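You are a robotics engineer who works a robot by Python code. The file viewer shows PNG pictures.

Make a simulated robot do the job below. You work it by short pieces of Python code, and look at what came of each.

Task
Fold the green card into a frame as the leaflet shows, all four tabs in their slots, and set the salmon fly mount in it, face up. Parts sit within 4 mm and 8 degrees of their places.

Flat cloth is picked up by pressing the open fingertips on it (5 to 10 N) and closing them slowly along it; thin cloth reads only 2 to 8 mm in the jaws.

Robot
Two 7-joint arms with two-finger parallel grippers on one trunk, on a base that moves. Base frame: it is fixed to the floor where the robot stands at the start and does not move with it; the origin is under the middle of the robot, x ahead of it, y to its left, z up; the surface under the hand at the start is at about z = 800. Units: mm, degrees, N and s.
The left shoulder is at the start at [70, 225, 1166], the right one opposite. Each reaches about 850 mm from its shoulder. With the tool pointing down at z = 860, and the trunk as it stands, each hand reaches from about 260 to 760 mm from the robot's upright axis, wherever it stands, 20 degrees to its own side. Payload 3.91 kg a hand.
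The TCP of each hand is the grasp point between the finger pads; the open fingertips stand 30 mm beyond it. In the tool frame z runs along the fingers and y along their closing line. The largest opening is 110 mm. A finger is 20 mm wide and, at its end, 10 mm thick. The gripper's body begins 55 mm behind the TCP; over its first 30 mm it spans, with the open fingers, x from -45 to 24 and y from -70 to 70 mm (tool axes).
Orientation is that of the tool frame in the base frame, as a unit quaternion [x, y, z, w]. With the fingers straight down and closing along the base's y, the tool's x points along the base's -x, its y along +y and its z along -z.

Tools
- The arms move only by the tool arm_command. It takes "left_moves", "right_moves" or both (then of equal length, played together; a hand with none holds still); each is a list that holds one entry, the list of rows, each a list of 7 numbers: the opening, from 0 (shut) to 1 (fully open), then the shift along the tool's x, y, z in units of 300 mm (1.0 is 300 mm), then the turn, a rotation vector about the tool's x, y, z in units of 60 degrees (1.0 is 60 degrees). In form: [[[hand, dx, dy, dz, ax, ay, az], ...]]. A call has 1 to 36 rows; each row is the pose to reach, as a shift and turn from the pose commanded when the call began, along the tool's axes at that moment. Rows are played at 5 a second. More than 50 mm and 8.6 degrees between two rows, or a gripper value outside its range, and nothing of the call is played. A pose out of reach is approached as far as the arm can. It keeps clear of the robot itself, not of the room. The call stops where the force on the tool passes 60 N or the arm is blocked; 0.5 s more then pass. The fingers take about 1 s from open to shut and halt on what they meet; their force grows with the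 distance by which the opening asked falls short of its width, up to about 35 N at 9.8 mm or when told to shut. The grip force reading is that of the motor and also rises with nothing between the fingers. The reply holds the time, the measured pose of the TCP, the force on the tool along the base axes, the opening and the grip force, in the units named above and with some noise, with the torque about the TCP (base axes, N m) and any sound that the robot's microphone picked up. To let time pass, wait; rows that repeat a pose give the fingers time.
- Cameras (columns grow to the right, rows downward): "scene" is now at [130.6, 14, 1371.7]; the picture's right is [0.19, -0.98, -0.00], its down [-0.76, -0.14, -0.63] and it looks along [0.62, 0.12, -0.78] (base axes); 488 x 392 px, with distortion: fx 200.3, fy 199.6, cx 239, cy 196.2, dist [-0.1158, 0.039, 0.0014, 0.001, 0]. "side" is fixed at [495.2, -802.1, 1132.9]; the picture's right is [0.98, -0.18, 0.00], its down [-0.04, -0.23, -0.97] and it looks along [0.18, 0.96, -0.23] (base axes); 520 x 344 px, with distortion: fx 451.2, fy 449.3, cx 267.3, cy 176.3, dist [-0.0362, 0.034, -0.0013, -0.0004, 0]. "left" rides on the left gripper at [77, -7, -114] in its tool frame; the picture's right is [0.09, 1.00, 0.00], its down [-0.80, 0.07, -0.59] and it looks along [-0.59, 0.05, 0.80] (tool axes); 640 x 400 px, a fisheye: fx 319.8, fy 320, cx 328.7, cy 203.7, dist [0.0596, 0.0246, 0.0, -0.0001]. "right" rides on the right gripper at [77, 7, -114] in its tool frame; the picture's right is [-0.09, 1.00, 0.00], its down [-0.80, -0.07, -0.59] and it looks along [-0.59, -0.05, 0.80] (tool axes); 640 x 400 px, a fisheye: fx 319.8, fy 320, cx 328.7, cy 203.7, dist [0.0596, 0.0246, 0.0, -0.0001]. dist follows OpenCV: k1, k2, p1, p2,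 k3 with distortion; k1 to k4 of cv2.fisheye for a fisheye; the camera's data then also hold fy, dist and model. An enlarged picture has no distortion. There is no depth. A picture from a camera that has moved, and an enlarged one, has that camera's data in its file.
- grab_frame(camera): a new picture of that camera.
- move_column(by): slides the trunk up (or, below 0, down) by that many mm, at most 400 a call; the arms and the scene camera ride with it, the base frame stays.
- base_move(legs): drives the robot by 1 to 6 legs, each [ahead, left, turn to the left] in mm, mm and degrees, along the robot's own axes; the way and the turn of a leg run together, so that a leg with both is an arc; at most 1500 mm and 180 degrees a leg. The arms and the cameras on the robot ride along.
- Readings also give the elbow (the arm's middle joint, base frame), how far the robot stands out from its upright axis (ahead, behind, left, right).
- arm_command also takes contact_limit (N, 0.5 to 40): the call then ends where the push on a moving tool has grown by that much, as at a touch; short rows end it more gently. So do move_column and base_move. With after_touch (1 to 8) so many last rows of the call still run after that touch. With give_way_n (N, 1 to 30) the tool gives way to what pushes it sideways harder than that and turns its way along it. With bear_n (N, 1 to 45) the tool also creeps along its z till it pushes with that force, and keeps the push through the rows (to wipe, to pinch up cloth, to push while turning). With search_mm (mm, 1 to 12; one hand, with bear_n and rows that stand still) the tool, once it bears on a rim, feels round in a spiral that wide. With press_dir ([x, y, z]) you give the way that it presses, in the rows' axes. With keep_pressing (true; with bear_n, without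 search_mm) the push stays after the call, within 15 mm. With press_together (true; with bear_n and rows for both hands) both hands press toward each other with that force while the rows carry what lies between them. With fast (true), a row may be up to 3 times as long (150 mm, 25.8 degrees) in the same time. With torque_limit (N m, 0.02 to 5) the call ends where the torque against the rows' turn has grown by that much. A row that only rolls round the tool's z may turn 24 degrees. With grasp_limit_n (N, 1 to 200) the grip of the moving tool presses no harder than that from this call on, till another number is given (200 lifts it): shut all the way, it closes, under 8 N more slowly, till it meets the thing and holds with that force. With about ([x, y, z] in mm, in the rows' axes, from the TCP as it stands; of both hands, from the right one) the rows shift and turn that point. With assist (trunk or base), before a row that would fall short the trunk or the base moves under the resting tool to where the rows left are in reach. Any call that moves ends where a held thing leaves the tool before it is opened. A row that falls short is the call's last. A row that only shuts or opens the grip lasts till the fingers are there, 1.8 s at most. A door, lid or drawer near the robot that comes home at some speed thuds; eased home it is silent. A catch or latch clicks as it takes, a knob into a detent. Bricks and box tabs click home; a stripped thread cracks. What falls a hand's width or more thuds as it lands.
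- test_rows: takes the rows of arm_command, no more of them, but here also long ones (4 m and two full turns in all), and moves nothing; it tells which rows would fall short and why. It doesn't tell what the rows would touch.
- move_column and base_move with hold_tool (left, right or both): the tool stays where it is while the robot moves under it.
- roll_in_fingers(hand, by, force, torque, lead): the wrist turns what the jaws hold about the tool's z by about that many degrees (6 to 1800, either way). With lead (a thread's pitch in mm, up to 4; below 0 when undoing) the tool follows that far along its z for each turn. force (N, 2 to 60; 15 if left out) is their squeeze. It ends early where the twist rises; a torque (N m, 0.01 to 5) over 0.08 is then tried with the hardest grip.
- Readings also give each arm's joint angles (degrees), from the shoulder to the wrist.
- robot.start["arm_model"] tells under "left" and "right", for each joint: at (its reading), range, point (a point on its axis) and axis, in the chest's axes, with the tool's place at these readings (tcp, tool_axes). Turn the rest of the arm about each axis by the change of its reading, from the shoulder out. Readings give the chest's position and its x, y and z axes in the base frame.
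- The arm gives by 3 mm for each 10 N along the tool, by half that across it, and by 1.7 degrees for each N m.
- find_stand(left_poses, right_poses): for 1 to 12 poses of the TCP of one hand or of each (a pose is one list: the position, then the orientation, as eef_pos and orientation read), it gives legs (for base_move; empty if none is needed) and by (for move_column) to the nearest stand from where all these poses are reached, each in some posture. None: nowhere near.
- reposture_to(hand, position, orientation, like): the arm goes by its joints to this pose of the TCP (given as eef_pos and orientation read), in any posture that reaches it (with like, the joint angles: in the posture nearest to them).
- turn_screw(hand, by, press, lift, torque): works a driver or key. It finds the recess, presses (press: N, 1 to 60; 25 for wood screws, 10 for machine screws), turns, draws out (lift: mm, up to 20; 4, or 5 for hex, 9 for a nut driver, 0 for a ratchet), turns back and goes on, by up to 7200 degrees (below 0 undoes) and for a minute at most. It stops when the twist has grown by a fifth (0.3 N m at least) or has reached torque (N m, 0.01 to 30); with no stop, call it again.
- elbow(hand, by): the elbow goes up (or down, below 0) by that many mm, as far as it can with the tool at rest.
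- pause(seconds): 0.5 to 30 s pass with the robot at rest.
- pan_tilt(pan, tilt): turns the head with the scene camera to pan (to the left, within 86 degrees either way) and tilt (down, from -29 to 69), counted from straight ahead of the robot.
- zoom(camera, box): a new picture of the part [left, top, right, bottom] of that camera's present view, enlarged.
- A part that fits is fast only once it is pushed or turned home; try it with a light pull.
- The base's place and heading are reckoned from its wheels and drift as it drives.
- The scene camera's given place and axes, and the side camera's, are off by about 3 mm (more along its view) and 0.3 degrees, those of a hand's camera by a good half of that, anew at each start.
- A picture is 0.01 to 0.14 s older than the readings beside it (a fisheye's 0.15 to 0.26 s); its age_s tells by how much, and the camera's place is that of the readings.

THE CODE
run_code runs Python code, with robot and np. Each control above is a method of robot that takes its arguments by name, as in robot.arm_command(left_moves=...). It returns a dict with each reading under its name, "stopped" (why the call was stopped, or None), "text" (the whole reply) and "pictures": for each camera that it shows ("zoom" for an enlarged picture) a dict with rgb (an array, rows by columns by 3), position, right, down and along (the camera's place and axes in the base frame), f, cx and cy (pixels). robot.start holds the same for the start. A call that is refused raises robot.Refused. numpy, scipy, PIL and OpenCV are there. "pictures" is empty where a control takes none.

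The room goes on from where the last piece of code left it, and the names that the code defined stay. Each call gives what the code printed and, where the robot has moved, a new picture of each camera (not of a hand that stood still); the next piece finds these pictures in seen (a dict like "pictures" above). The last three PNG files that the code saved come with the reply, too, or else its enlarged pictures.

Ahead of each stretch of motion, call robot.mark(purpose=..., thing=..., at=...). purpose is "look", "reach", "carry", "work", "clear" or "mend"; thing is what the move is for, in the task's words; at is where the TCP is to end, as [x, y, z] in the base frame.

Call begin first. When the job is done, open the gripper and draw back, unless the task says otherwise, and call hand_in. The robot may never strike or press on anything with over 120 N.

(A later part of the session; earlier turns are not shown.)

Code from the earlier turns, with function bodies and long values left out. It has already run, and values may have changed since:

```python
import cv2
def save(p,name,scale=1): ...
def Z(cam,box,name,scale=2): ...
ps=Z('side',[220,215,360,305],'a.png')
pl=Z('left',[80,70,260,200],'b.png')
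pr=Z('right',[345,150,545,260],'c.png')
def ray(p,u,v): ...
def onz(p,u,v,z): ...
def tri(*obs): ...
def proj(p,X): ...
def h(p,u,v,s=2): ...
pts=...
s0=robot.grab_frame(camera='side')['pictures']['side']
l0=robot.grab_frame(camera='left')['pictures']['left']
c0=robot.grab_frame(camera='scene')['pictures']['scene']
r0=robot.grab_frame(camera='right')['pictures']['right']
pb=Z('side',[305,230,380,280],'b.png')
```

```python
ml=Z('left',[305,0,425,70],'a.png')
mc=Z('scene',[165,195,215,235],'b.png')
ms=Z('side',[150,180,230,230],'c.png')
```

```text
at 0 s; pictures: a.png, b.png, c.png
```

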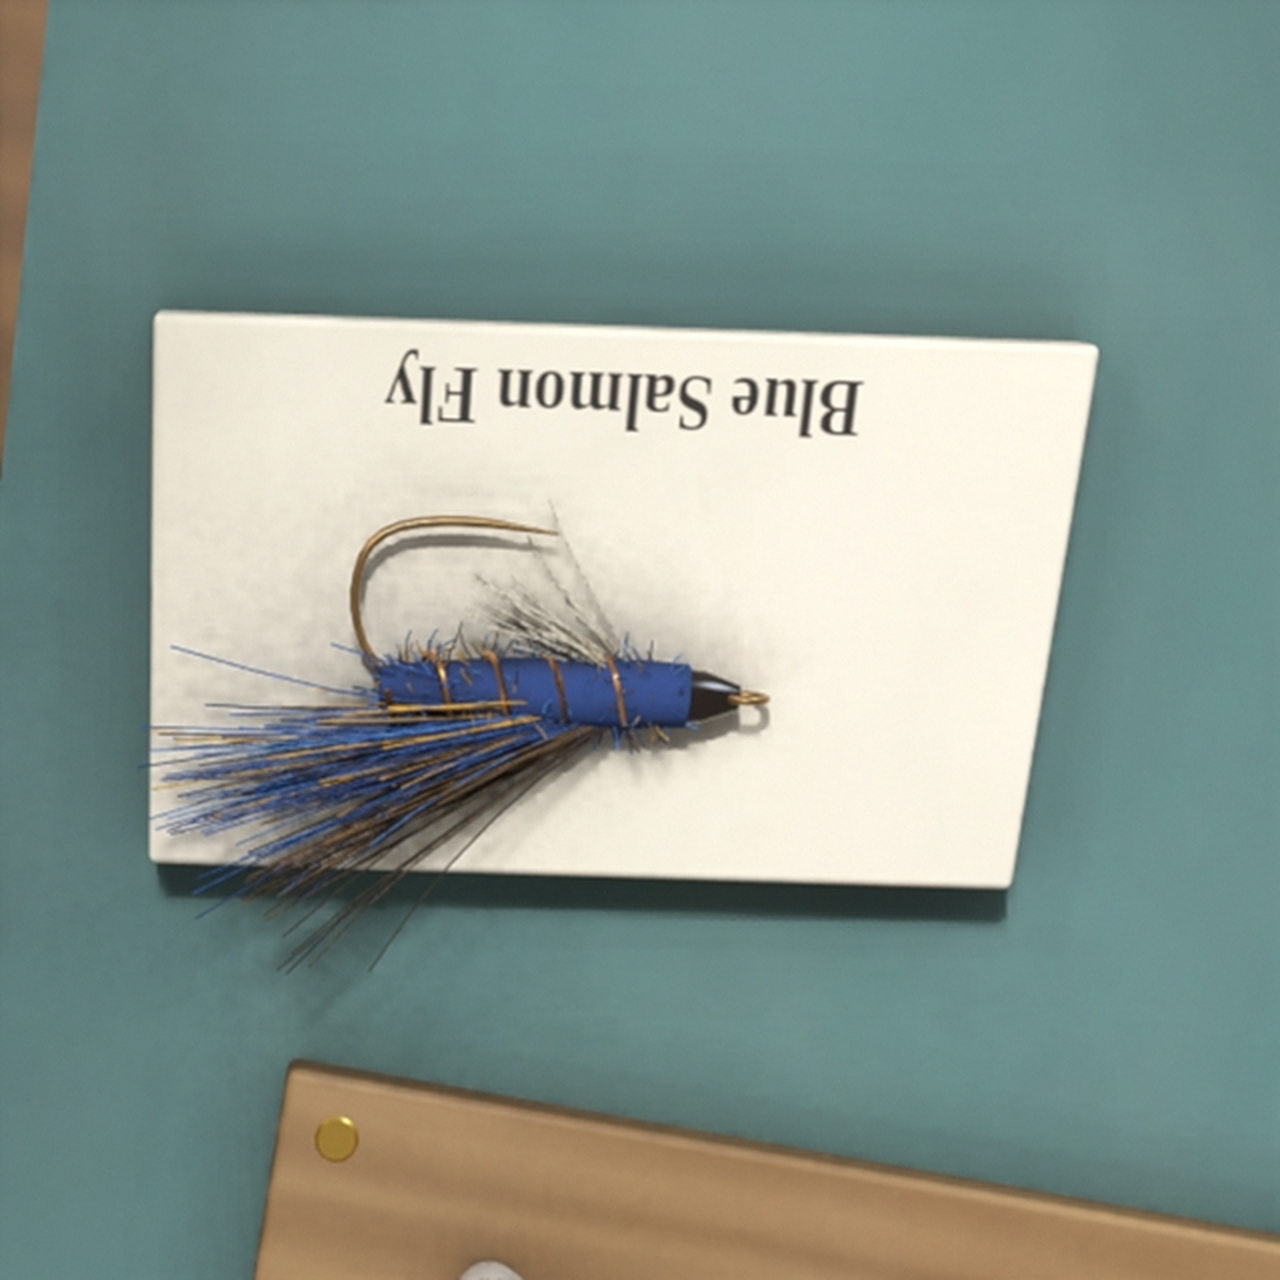

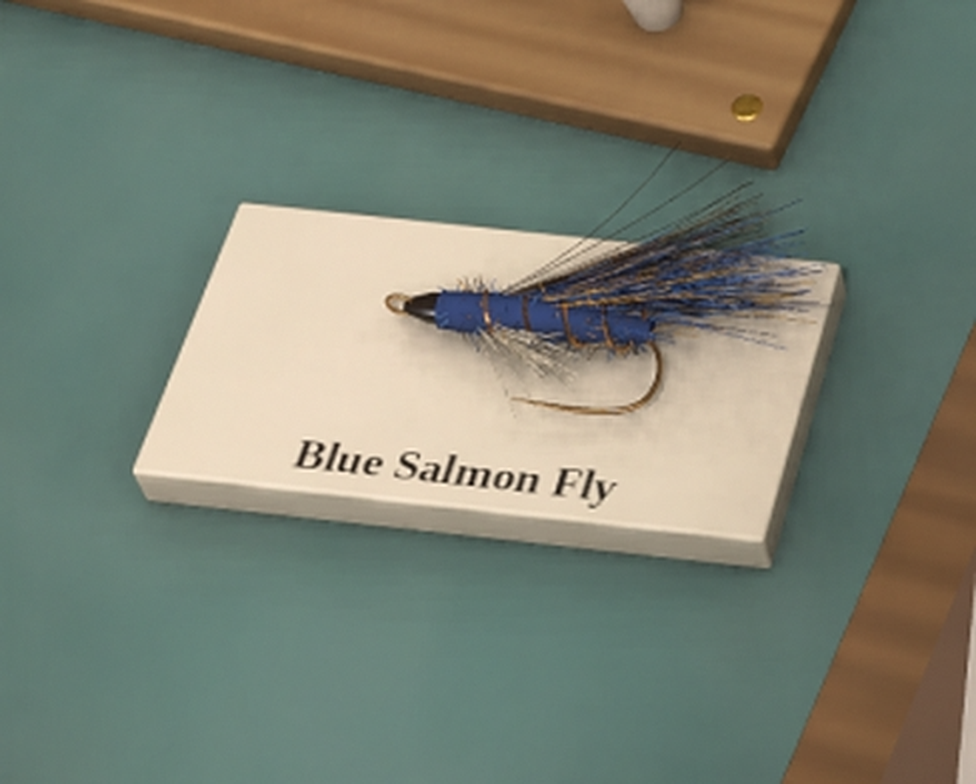

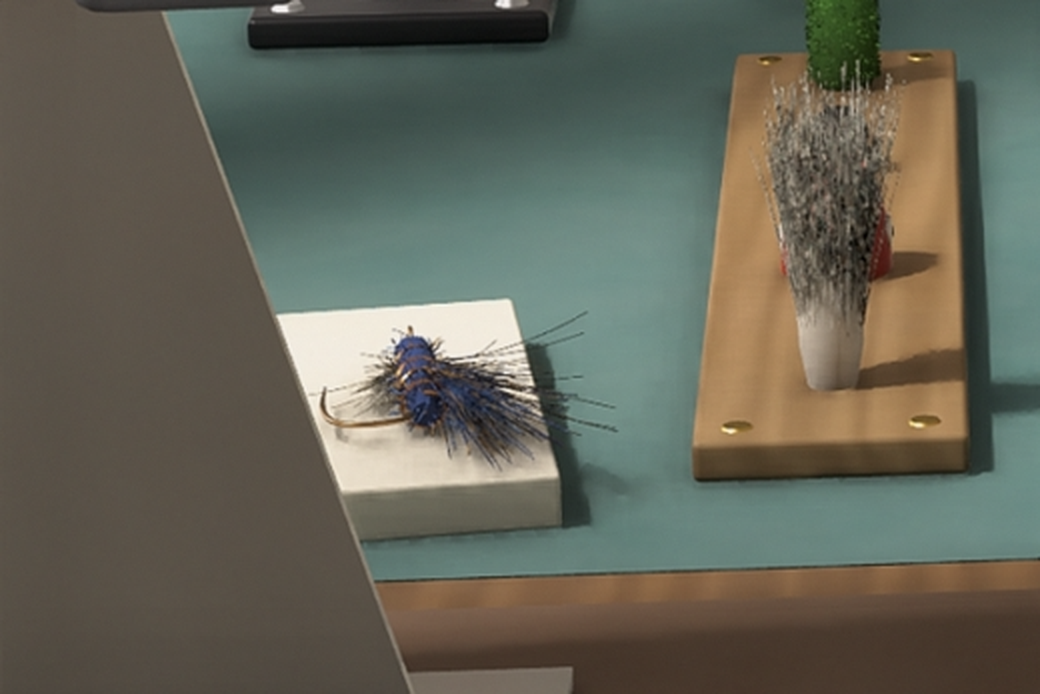

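```python
M={'near -y':[h(ml,155,313),h(mc,765,541)],'near +y':[h(ml,1098,345),h(mc,133,468)],'far +y':[h(ml,1011,887),h(mc,240,203),h(ms,511,299)],'far -y':[h(ml,150,860),h(mc,838,264),h(ms,559,478)]}
MP={}
for k,v in M.items():
    X,e=tri(*v); MP[k]=X; print(k,X,e)
print('mount bottom',tri(h(ms,560,526),h(mc,846,290)))
# leaflet
print('leaf top +y',tri(h(l0,348,103),h(c0,552,408,2.5)), tri(h(pl,718,183),h(c0,552,408,2.5)))
print('leaf top -y',tri((r0,68,171),h(c0,1040,500,2.5),h(s0,313,336,2.5)))
print('leaf foot',onz(*h(pl,1246,191),800),onz(*h(s0,485,574,2.5),800),onz(*h(s0,446,858,2.5),800))
print('table far edge',[onz(*h(pb,*uv),797.5) for uv in [(392,0),(880,690)]],[onz(*h(pl,*uv),797.5) for uv in [(0,1008),(520,1068),(1279,1165)]],onz(*h(l0,80,370),797.5))
print('table front',[onz(*h(c0,*uv,2.5),797.5) for uv in [(948,808),(480,690),(0,530)]])
print('pattern stand',[onz(*h(l0,*uv),805) for uv in [(653,332),(635,438)]],tri(h(s0,748,298,2.5),h(c0,538,262,2.5)))
print('mat edge',[onz(*h(l0,*uv),798) for uv in [(612,0),(562,432),(585,0),(547,425)]])
print('rack',[onz(*h(l0,*uv),805) for uv in [(667,138),(656,205),(1035,222)]])
print('wall corner', tri(h(s0,703,200,2.5),h(c0,80,170,2.5)))
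o,d=ray(*h(s0,703,200,2.5)); print(o,d*1000)
o,d=ray(*h(c0,80,170,2.5)); print(o,d*1000)
w1=Z('side',[270,120,360,240],'a.png')
w2=Z('right',[120,150,300,290],'b.png')
w3=Z('side',[110,60,230,200],'c.png')
```

```text
near -y [445.5 193.1 805.9] [1.4, 1.4]
near +y [438.5 305.6 807.6] [1.4, 1.4]
far +y [497.5 309.6 807.4] [1.5, 1.5, 1.4]
far -y [504.4 196.8 807.2] [1.3, 1.1, 1.1]
mount bottom (array([504.9, 195.4, 799. ]), [0.5, 0.5])
leaf top +y (array([ 463.3,  120.8, 1064.5]), [0.0, 0.0]) (array([ 463.7,  120.8, 1064.2]), [0.1, 0.1])
leaf top -y (array([ 431.6, -300.3, 1065.7]), [1.3, 1.5, 0.2])
leaf foot [503.7 117.2 800. ] [505. 122. 800.] [ 475.4 -293.1  800. ]
table far edge [array([799.4,  70.7, 797.5]), array([ 780.6, -166.7,  797.5])] [array([ 769. , -284.5,  797.5]), array([ 778.6, -129.3,  797.5]), array([797.8, 112.5, 797.5])] [ 760.2 -366.   797.5]
table front [array([ 242.3, -328.7,  797.5]), array([275.4, 179. , 797.5]), array([345.3, 979.2, 797.5])]
pattern stand [array([678.2, 222.2, 805. ]), array([785.4, 215.5, 805. ])] (array([ 765.3,  221.5, 1034.9]), [15.6, 15.6])
mat edge [array([440.8, 175.9, 798. ]), array([790.1, 150.6, 798. ]), array([441.8, 158.9, 798. ]), array([783.4, 137.3, 798. ])]
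rack [array([527.4, 218.7, 805. ]), array([575.6, 215.6, 805. ]), array([548.9, 505.4, 805. ])]
wall corner (array([ 907.4, 1113.2, 1095.3]), [3.6, 3.6])
[ 495.2 -802.1 1132.9] [209.6 977.6 -20.8]
[ 130.6   14.  1371.7] [ 566.4  799.8 -198.8]
at 0 s; pictures: a.png, b.png, c.png
```

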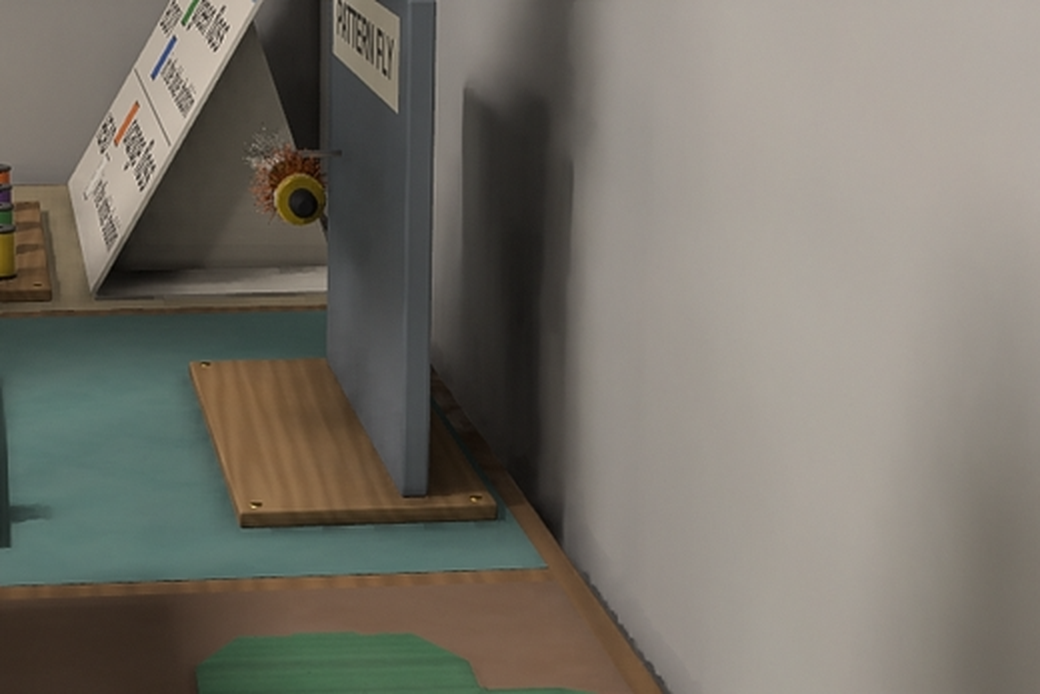

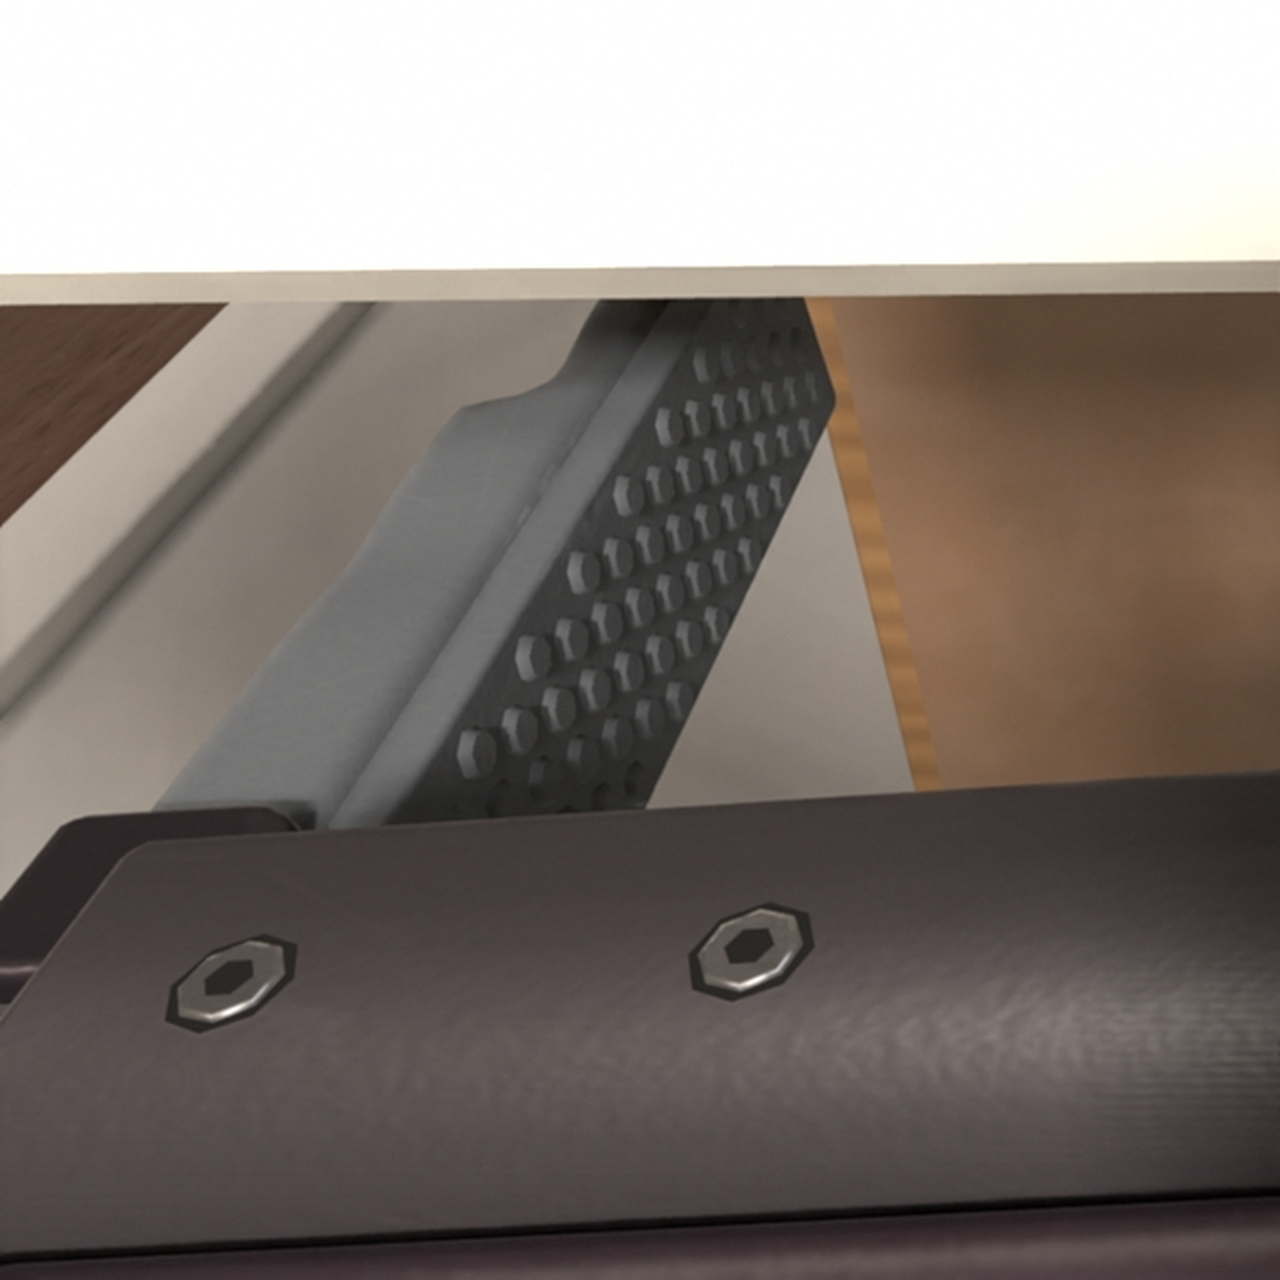

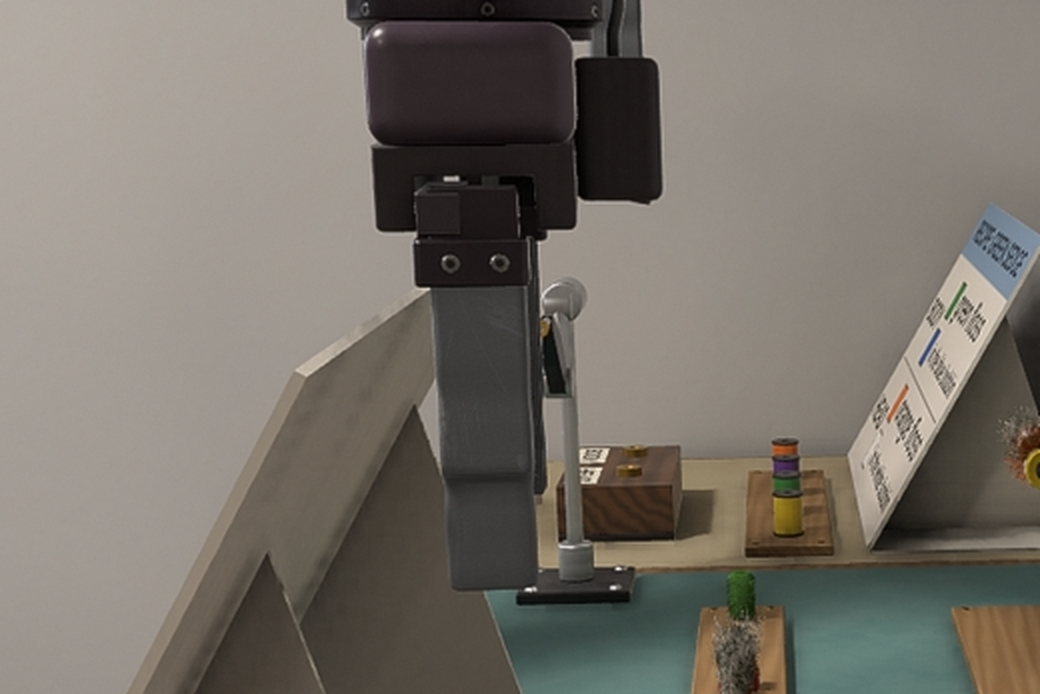

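```python
from scipy.spatial.transform import Rotation as Rot, Slerp
def ony(p,u,v,y):
    o,d=ray(p,u,v); return o+d*(y-o[1])/d[1]
T=np.array(robot.start['right_eef_pos'])
for k,uv in {'block lo':(497,250),'block hi':(495,180),'cam left':(188,110),'cam bottom':(218,147),'cam top':(228,66),'ring l':(330,110),'ring r':(472,110),'wrist l':(310,5),'wrist r':(478,5)}.items():
    print(k,ony(*h(s0,*uv,2.5),-204)-T)
print('leg',[onz(*h(c0,*uv,2.5),0) for uv in [(733,818),(745,823),(738,775)]],[onz(*h(c0,*uv,2.5),760) for uv in [(832,797),(790,787)]])
for z in (100,200,300): print('base',z,[onz(*h(c0,*uv,2.5),z) for uv in [(530,820),(580,797),(660,810),(700,850)]])
b1=Z('scene',[190,270,390,370],'a.png')
ang=np.radians(-6.7); U=np.array([np.cos(ang),np.sin(ang),0]); V=np.array([-np.sin(ang),np.cos(ang),0]); EZ=np.array([0,0,1.])
C=np.array([671.5,-47.7,800.])
def RM(x,z):
    x=np.array(x,float);z=np.array(z,float);z/=np.linalg.norm(z);x=x-z*(x@z);x/=np.linalg.norm(x);return np.stack([x,np.cross(z,x),z],1)
def pose(p,R): return list(map(float,p))+list(map(float,Rot.from_matrix(R).as_quat()))
a=np.radians(35)
Rh=RM(-V,V*np.sin(a)-EZ*np.cos(a)); Ph=C-45*V+EZ*6-30*Rh[:,2]
RL=RM(V,-EZ); RS=RM(-U,-EZ)
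Lh=RM(V,-V*np.sin(a)-EZ*np.cos(a))
lp=[pose(C+70*U+8*V+28*EZ,RL),pose(C-95*U+8*V+28*EZ,RL),pose(C+122*V+28*EZ,RS),pose(C+45*V+6*EZ-30*Lh[:,2],Lh),pose([471,251,830],RL),pose(C+35*EZ,RL)]
rp=[pose(Ph,Rh),pose(C-122*V+28*EZ,RS),pose(C-40*V+40*EZ,RS)]
print(robot.find_stand(left_poses=lp,right_poses=rp)['text'])
f1=Z('left',[120,110,240,230],'b.png')
f2=Z('scene',[140,85,230,160],'c.png')
```

```text
block lo [46.4 -0.1 58.3]
block hi [46.5 -0.1 93.9]
cam left [-99.7  -0.1 127.5]
cam bottom [-87.3  -0.1 110.1]
cam top [-79.5  -0.1 148.2]
ring l [-33.   -0.1 128. ]
ring r [ 36.2  -0.1 128.5]
wrist l [-39.3  -0.1 177. ]
wrist r [ 41.   -0.1 178.8]
leg [array([ 294. , -279.5,    0. ]), array([ 288. , -308.3,    0. ]), array([ 391.8, -287.6,    0. ])] [array([ 240.9, -223.9,  760. ]), array([ 243.9, -178. ,  760. ])]
base 100 [array([196.9, 181.1, 100. ]), array([263.7,  82.7, 100. ]), array([270.6, -97. , 100. ]), array([ 208.6, -190.9,  100. ])]
base 200 [array([191.7, 168. , 200. ]), array([253.3,  77.3, 200. ]), array([259.5, -88.3, 200. ]), array([ 202.5, -174.8,  200. ])]
base 300 [array([186.5, 154.8, 300. ]), array([242.8,  71.9, 300. ]), array([248.5, -79.5, 300. ]), array([ 196.3, -158.6,  300. ])]
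legs: [[150.0, 0.0, 0.0]]
by: -100.0
at 0 s; pictures: scene, side, a.png, b.png, c.png
```

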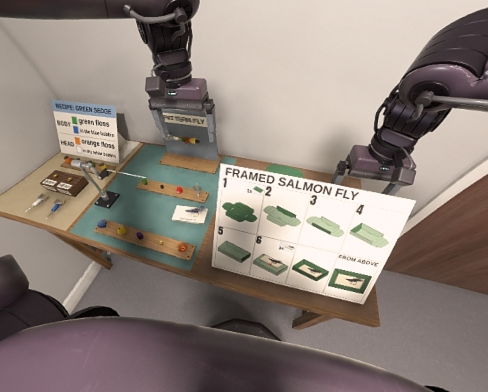

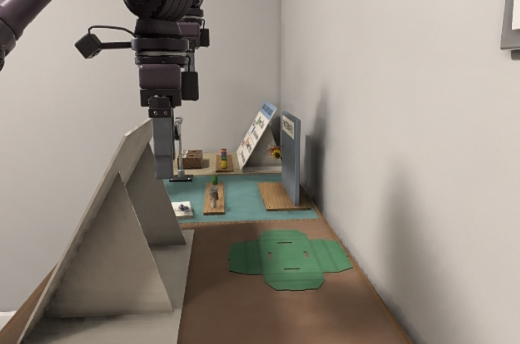

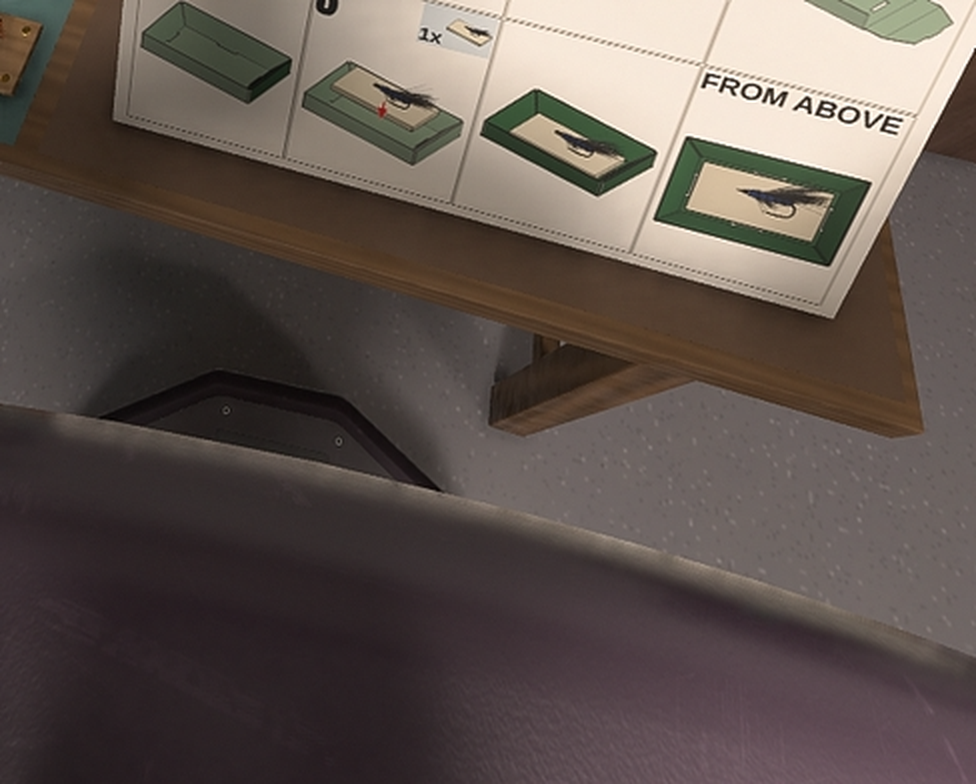

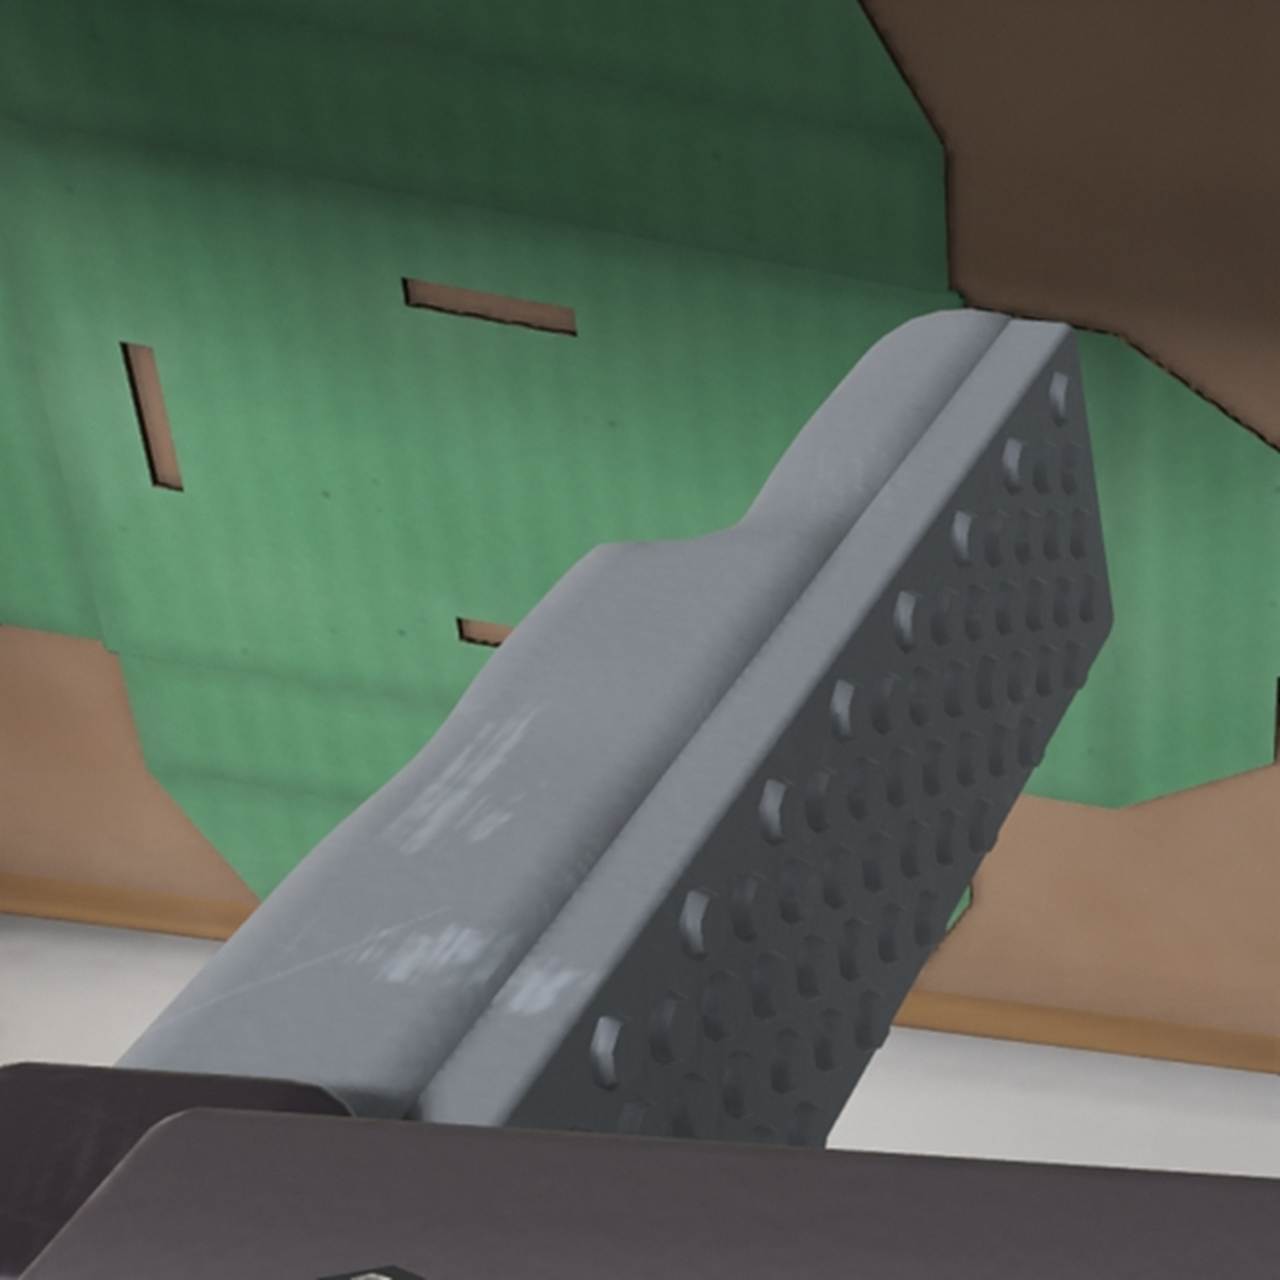

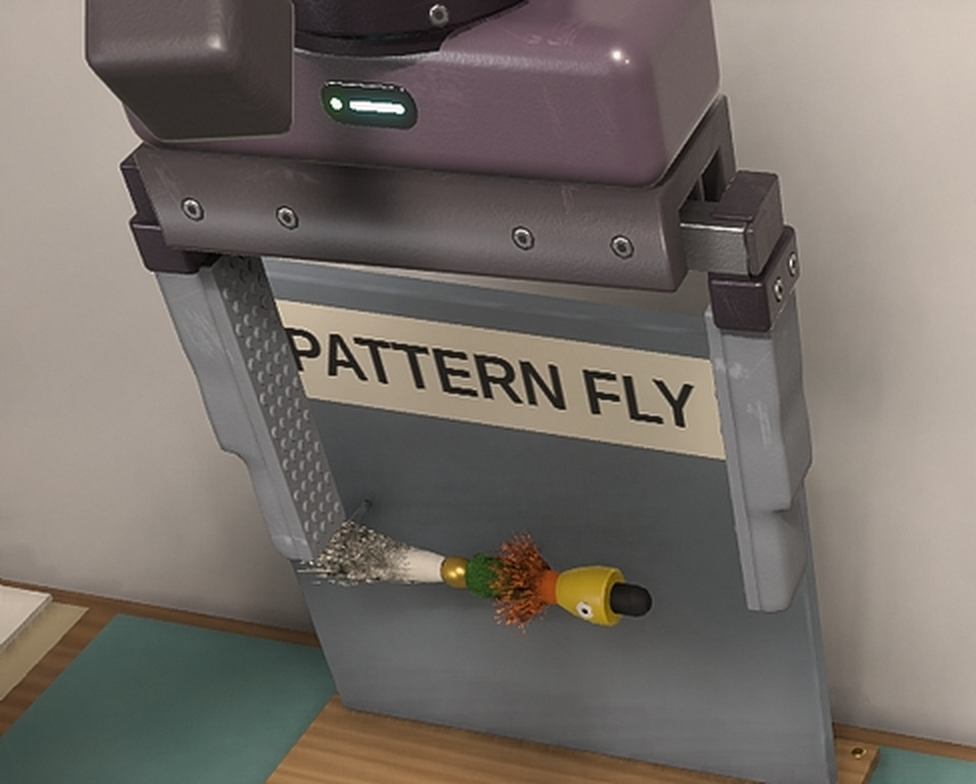

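```python
from scipy.optimize import least_squares
AM=robot.start['arm_model']
def fk(hand,q,chest=None,axes=None):
    m=AM[hand]; R=np.eye(3); t=np.zeros(3); P=[]
    for i in range(7):
        pt=np.array(m['point'][i]); ax=np.array(m['axis'][i]); ax=ax/np.linalg.norm(ax)
        P.append(R@pt+t)
        Ri=Rot.from_rotvec(ax*np.radians(q[i]-m['at'][i])).as_matrix()
        t=t+R@(pt-Ri@pt); R=R@Ri
    P.append(R@np.array(m['tcp'])+t); Rt=R@np.array(m['tool_axes']).T
    A=np.array(axes).T if axes is not None else np.eye(3)
    return np.array(P)@A.T+np.array(chest),A@Rt
ch=np.array(robot.start['chest position'])
print(fk('left',robot.start['left_joint angles'],ch,robot.start['chest axes'])[0][-1])
def ik(hand,p,R,q0,chest,w=0.02):
    rg=np.array(AM[hand]['range'])
    def f(q):
        P,Rt=fk(hand,q,chest)
        return np.r_[P[-1]-p,np.degrees(Rot.from_matrix(Rt@R.T).as_rotvec())*3,w*(q-q0)]
    s=least_squares(f,np.clip(q0,rg[:,0]+.1,rg[:,1]-.1),bounds=(rg[:,0],rg[:,1]))
    return s.x,np.linalg.norm(s.fun[:6])
LA=np.array([463.5,121,1065.]);LB=np.array([431.6,-300,1065.])
def segd(a,b,c,d):
    t=np.linspace(0,1,40)[:,None]; A=a+(b-a)*t; B=c+(d-c)*t
    return np.min(np.linalg.norm(A[:,None]-B[None],axis=2))
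def follow(hand,q,p0,R0,p1,R1,chest,n=8):
    sl=Slerp([0,1],Rot.from_matrix([R0,R1]))
    for t in np.linspace(0,1,n+1)[1:]:
        q,e=ik(hand,p0+(p1-p0)*t,sl(t).as_matrix(),q,chest)
    return q,e
for dx,dz in [(100,0),(130,0),(150,0),(130,-50)]:
    chest=ch+[dx+6,0,dz]; print('---',dx,dz)
    for hand,ps_ in (('left',lp),('right',rp)):
        q=np.array(robot.start[hand+'_joint angles']); P,R0=fk(hand,q,chest); p0=P[-1]
        for P_ in ps_:
            p1=np.array(P_[:3]);R1=Rot.from_quat(P_[3:]).as_matrix()
            q,e=follow(hand,q,p0,R0,p1,R1,chest,5); p0,R0=p1,R1
            P,_=fk(hand,q,chest)
            print(hand,p1,'err %.1f'%e,q.round(0),'elb',P[3].round(0),'clr %.0f'%min(segd(P[3],P[4],LA,LB),segd(P[3],P[5],LA,LB),segd(P[1],P[3],LA,LB)))
```

```text
[ 502.9  210.1 1126.3]
--- 100 0
left [742.  -47.9 828. ] err 13.2 [  90.  -23. -147.   24.  -52.   48.   60.] elb [ 447.   98. 1150.] clr 71
left [578.1 -28.7 828. ] err 0.0 [ 104.   -1. -125.   83.  -57.   18.   79.] elb [ 468.  202. 1231.] clr 84
left [685.7  73.5 828. ] err 0.0 [  94.    8. -116.   61.  -69.   16.  138.] elb [ 475.  250. 1181.] clr 123
left [678.8  14.1 830.6] err 0.0 [  95.   19. -126.   71.  -27.   36.   62.] elb [ 464.  308. 1183.] clr 149
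left [471. 251. 830.] err 0.0 [ 123.   50. -147.  125.  -54.    1.   58.] elb [ 351.  450. 1262.] clr 133
left [671.5 -47.7 835. ] err 0.0 [ 100.  -14. -134.   53.  -55.   35.   68.] elb [ 460.  136. 1206.] clr 107
right [ 664.2 -109.5  830.6] err 0.0 [  99.   37. -129.   85.  -25.   28.   66.] elb [ 424. -392. 1195.] clr 97
right [ 657.3 -168.9  828. ] err 0.0 [  98.   26. -120.   78.  -66.   13.  150.] elb [ 451. -340. 1199.] clr 113
right [666.8 -87.4 840. ] err 0.0 [  97.   13. -117.   70.  -69.   15.  155.] elb [ 470. -277. 1197.] clr 122
--- 130 0
left [742.  -47.9 828. ] err 0.1 [  93.  -23. -147.   32.  -52.   49.   64.] elb [ 478.   99. 1167.] clr 98
left [578.1 -28.7 828. ] err 0.0 [ 108.   -1. -126.   91.  -53.   17.   85.] elb [ 494.  202. 1247.] clr 96
left [685.7  73.5 828. ] err 0.0 [  98.   12. -119.   72.  -66.   15.  145.] elb [ 501.  269. 1198.] clr 144
left [678.8  14.1 830.6] err 0.0 [  99.   22. -129.   80.  -23.   32.   66.] elb [ 488.  323. 1198.] clr 164
left [471. 251. 830.] err 0.0 [ 123.   55. -147.  131.  -57.   -3.   59.] elb [ 366.  464. 1253.] clr 136
left [671.5 -47.7 835. ] err 0.0 [ 102.  -10. -129.   63.  -57.   28.   70.] elb [ 494.  158. 1216.] clr 127
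right [ 664.2 -109.5  830.6] err 0.0 [ 100.   41. -129.   93.  -26.   23.   66.] elb [ 441. -409. 1198.] clr 110
right [ 657.3 -168.9  828. ] err 0.0 [ 100.   30. -120.   87.  -66.   10.  154.] elb [ 472. -359. 1204.] clr 127
right [666.8 -87.4 840. ] err 0.0 [  99.   17. -116.   80.  -68.   12.  160.] elb [ 495. -297. 1203.] clr 129
--- 150 0
left [742.  -47.9 828. ] err 0.0 [ 101.  -19. -147.   48.  -43.   45.   76.] elb [ 503.  115. 1204.] clr 134
left [578.1 -28.7 828. ] err 0.0 [ 114.   -5. -132.   96.  -44.   19.   93.] elb [ 503.  187. 1275.] clr 103
left [685.7  73.5 828. ] err 0.0 [ 103.   12. -127.   80.  -59.   18.  153.] elb [ 517.  270. 1224.] clr 157
left [678.8  14.1 830.6] err 0.0 [ 104.   21. -137.   86.  -14.   31.   73.] elb [ 506.  319. 1222.] clr 172
left [471. 251. 830.] err 0.0 [ 123.   58. -147.  134.  -58.   -6.   59.] elb [ 375.  474. 1246.] clr 137
left [671.5 -47.7 835. ] err 0.0 [ 102.   -8. -126.   69.  -59.   25.   73.] elb [ 516.  170. 1220.] clr 139
right [ 664.2 -109.5  830.6] err 0.0 [ 101.   43. -129.   98.  -26.   21.   66.] elb [ 452. -420. 1198.] clr 118
right [ 657.3 -168.9  828. ] err 0.0 [ 101.   32. -120.   92.  -66.    8.  156.] elb [ 486. -369. 1206.] clr 134
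right [666.8 -87.4 840. ] err 0.0 [  99.   19. -116.   86.  -68.   11.  163.] elb [ 512. -308. 1206.] clr 129
--- 130 -50
left [742.  -47.9 828. ] err 0.0 [ 103.  -21. -147.   42.  -48.   52.   70.] elb [ 478.  108. 1165.] clr 96
left [578.1 -28.7 828. ] err 0.0 [ 117.   -2. -127.   95.  -50.   24.   89.] elb [ 476.  202. 1245.] clr 89
left [685.7  73.5 828. ] err 0.0 [ 107.   11. -123.   77.  -64.   23.  149.] elb [ 493.  268. 1193.] clr 139
left [678.8  14.1 830.6] err 0.0 [ 107.   23. -132.   84.  -21.   35.   71.] elb [ 480.  327. 1187.] clr 161
left [471. 251. 830.] err 0.0 [ 134.   56. -147.  135.  -62.    5.   61.] elb [ 342.  469. 1227.] clr 131
left [671.5 -47.7 835. ] err 0.0 [ 109.   -9. -129.   67.  -57.   34.   73.] elb [ 486.  162. 1204.] clr 117
right [ 664.2 -109.5  830.6] err 0.0 [ 106.   43. -126.   97.  -31.   25.   68.] elb [ 429. -419. 1169.] clr 98
right [ 657.3 -168.9  828. ] err 0.0 [ 106.   31. -119.   90.  -69.   14.  155.] elb [ 464. -363. 1183.] clr 110
right [666.8 -87.4 840. ] err 0.0 [ 105.   18. -116.   83.  -71.   17.  161.] elb [ 488. -300. 1184.] clr 103
at 0 s; pictures: none, as the robot has not moved
```

```python
CMD={}; LAST={'r':robot.start}
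def meas(hand,r=None):
    r=r or LAST['r']; return np.array(r[hand+'_eef_pos'],float),Rot.from_quat(r[hand+'_orientation']).as_matrix()
def sync(hand,r=None,w=None):
    p,R=meas(hand,r); CMD[hand]=[p,R,CMD[hand][2] if (w is None and hand in CMD) else (110 if w is None else w)]
sync('left');sync('right')
def torows(hand,path):
    p0,R0,_=CMD[hand]; rows=[]
    for p,R,w in path:
        d=R0.T@(p-p0)/300; a=np.degrees(Rot.from_matrix(R0.T@R).as_rotvec())/60
        rows.append([float(np.clip(w/110,0,1))]+[float(x) for x in d]+[float(x) for x in a])
    return [rows]
from scipy.interpolate import PchipInterpolator
def smooth(hand,vias,n=None,v=32,wv=6.0,start=None):
    K=[start or CMD[hand]]+[list(k) for k in vias]
    L=[max(np.linalg.norm(b[0]-a[0])/v,np.degrees(Rot.from_matrix(a[1].T@b[1]).magnitude())/wv,1e-3) for a,b in zip(K,K[1:])]
    s=np.r_[0,np.cumsum(L)]
    if n is None: n=max(2,int(np.ceil(s[-1]*1.0))+1)
    t=np.arange(1,n+1)/n; a=.2
    e=np.where(t<a,t*t/(2*a),np.where(t>1-a,1-a-(1-t)**2/(2*a),t-a/2))/(1-a)
    ss=np.clip(e*s[-1],0,s[-1])
    P=PchipInterpolator(s,np.array([k[0] for k in K]))(ss); Rr=Slerp(s,Rot.from_matrix([k[1] for k in K]))(ss).as_matrix(); W=np.interp(ss,s,[k[2] for k in K])
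    return [[P[i],Rr[i],W[i]] for i in range(n)]
def show(r,hands=('left','right')):
    for hd in hands:
        print(hd,np.array(r[hd+'_eef_pos']),'F',np.array(r[hd+'_ft_force']),'T',r[hd+'_ft_torque'],'open',r[hd+'_opening'],r[hd+'_finger_force'],'q',np.round(r[hd+'_joint angles']),'elb',np.round(r[hd+'_elbow']))
    known=('time','left_','right_','trunk travel','robot x','stands out','chest axes','head pan')
    print('t',r['time'],'stopped',r['stopped'],[l for l in r['text'].split('\n') if not l.startswith(known) or 'mean' in l])
def play(left=None,right=None,quiet=False,**kw):
    a={}
    if left is not None and right is not None:
        n=max(len(left),len(right)); left=left+[left[-1]]*(n-len(left)); right=right+[right[-1]]*(n-len(right))
    if left is not None: a['left_moves']=torows('left',left)
    if right is not None: a['right_moves']=torows('right',right)
    r=robot.arm_command(**a,**kw); LAST['r']=r
    for hd,pa in (('left',left),('right',right)):
        if pa is None: continue
        CMD[hd]=list(pa[-1])
        if r['stopped'] or 'bear_n' in kw: sync(hd,r)
    if not quiet: show(r)
    return r
def test(left=None,right=None):
    a={}
    if left is not None and right is not None:
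        n=max(len(left),len(right)); left=left+[left[-1]]*(n-len(left)); right=right+[right[-1]]*(n-len(right))
    if left is not None: a['left_moves']=torows('left',left)
    if right is not None: a['right_moves']=torows('right',right)
    print(robot.test_rows(**a)['text'])
pa=smooth('left',[(np.array([585,165,1075.]),RM([0,1,0],-EZ),36)])
print(len(pa)); test(left=pa)
robot.mark(purpose='reach',thing='green card',at=[585,165,1075])
r=play(left=pa)
```

```text
16
every row is in reach
left [ 585.1  165.2 1076.8] F [ 0.1 -0.2  0.6] T [-0.01, 0.01, 0.04] open 36.4 0.1 q [ 134.   12. -139.   72.  -69.   52.   51.] elb [ 292.  275. 1365.]
right [ 468.1 -204.  1036.6] F [-0.3 -0.8  0.1] T [-0.01, 0.0, -0.02] open 109.8 0.1 q [ 130.   41. -117.  105.  -84.   28.  148.] elb [ 258. -410. 1315.]
t 4.5 stopped None ["left joints allow a turn about the tool's z of: [230.0, -130.0]", 'chest position: [4.5, -0.1, 1165.9]']
at 4 s; pictures: scene, left, side
```

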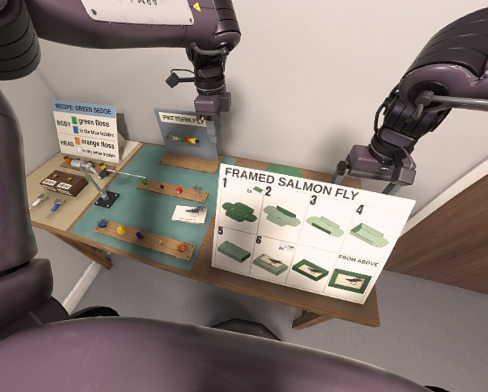

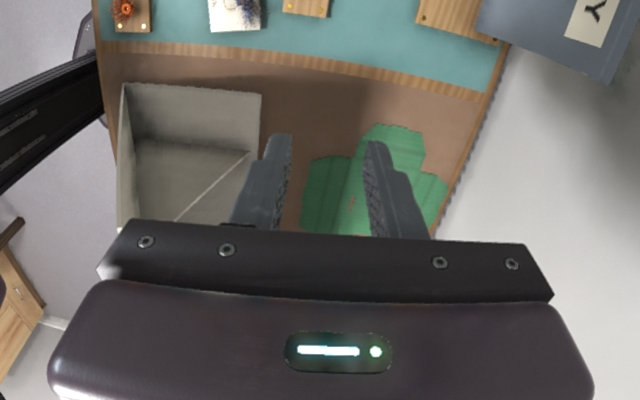

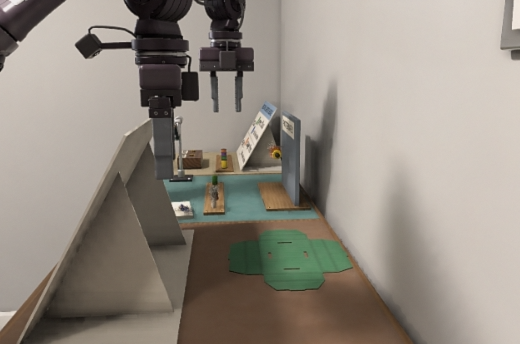

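```python
l1=seen['left']
for uv in [(0,192),(50,152),(100,118),(0,90),(50,68),(95,50)]:
    o,d=ray(l1,*uv); print(uv,[ony(l1,*uv,y).round(0) for y in (-50,0,50)])
f1=Z('side',[195,40,260,120],'a.png')
l1z=Z('left',[290,110,460,245],'b.png')
l1m=Z('left',[180,0,290,60],'c.png',1)
print(meas('left'))
```

```text
(0, 192) [array([-15., -50., 828.]), array([ 86.,   0., 889.]), array([187.,  50., 951.])]
(50, 152) [array([-13., -50., 674.]), array([ 88.,  -0., 761.]), array([188.,  50., 849.])]
(100, 118) [array([  0., -50., 486.]), array([ 99.,   0., 606.]), array([197.,  50., 725.])]
(0, 90) [array([-794.,  -50.,  147.]), array([-561.,    0.,  325.]), array([-327.,   50.,  502.])]
(50, 68) [array([-790.,  -50., -178.]), array([-557.,    0.,   55.]), array([-324.,   50.,  287.])]
(95, 50) [array([-799.,  -50., -585.]), array([-565.,    0., -283.]), array([-331.,   50.,   19.])]
(array([ 585.1,  165.2, 1076.8]), array([[ 0.,  1., -0.],
       [ 1., -0., -0.],
       [-0.,  0., -1.]]))
at 4 s; pictures: a.png, b.png, c.png
```

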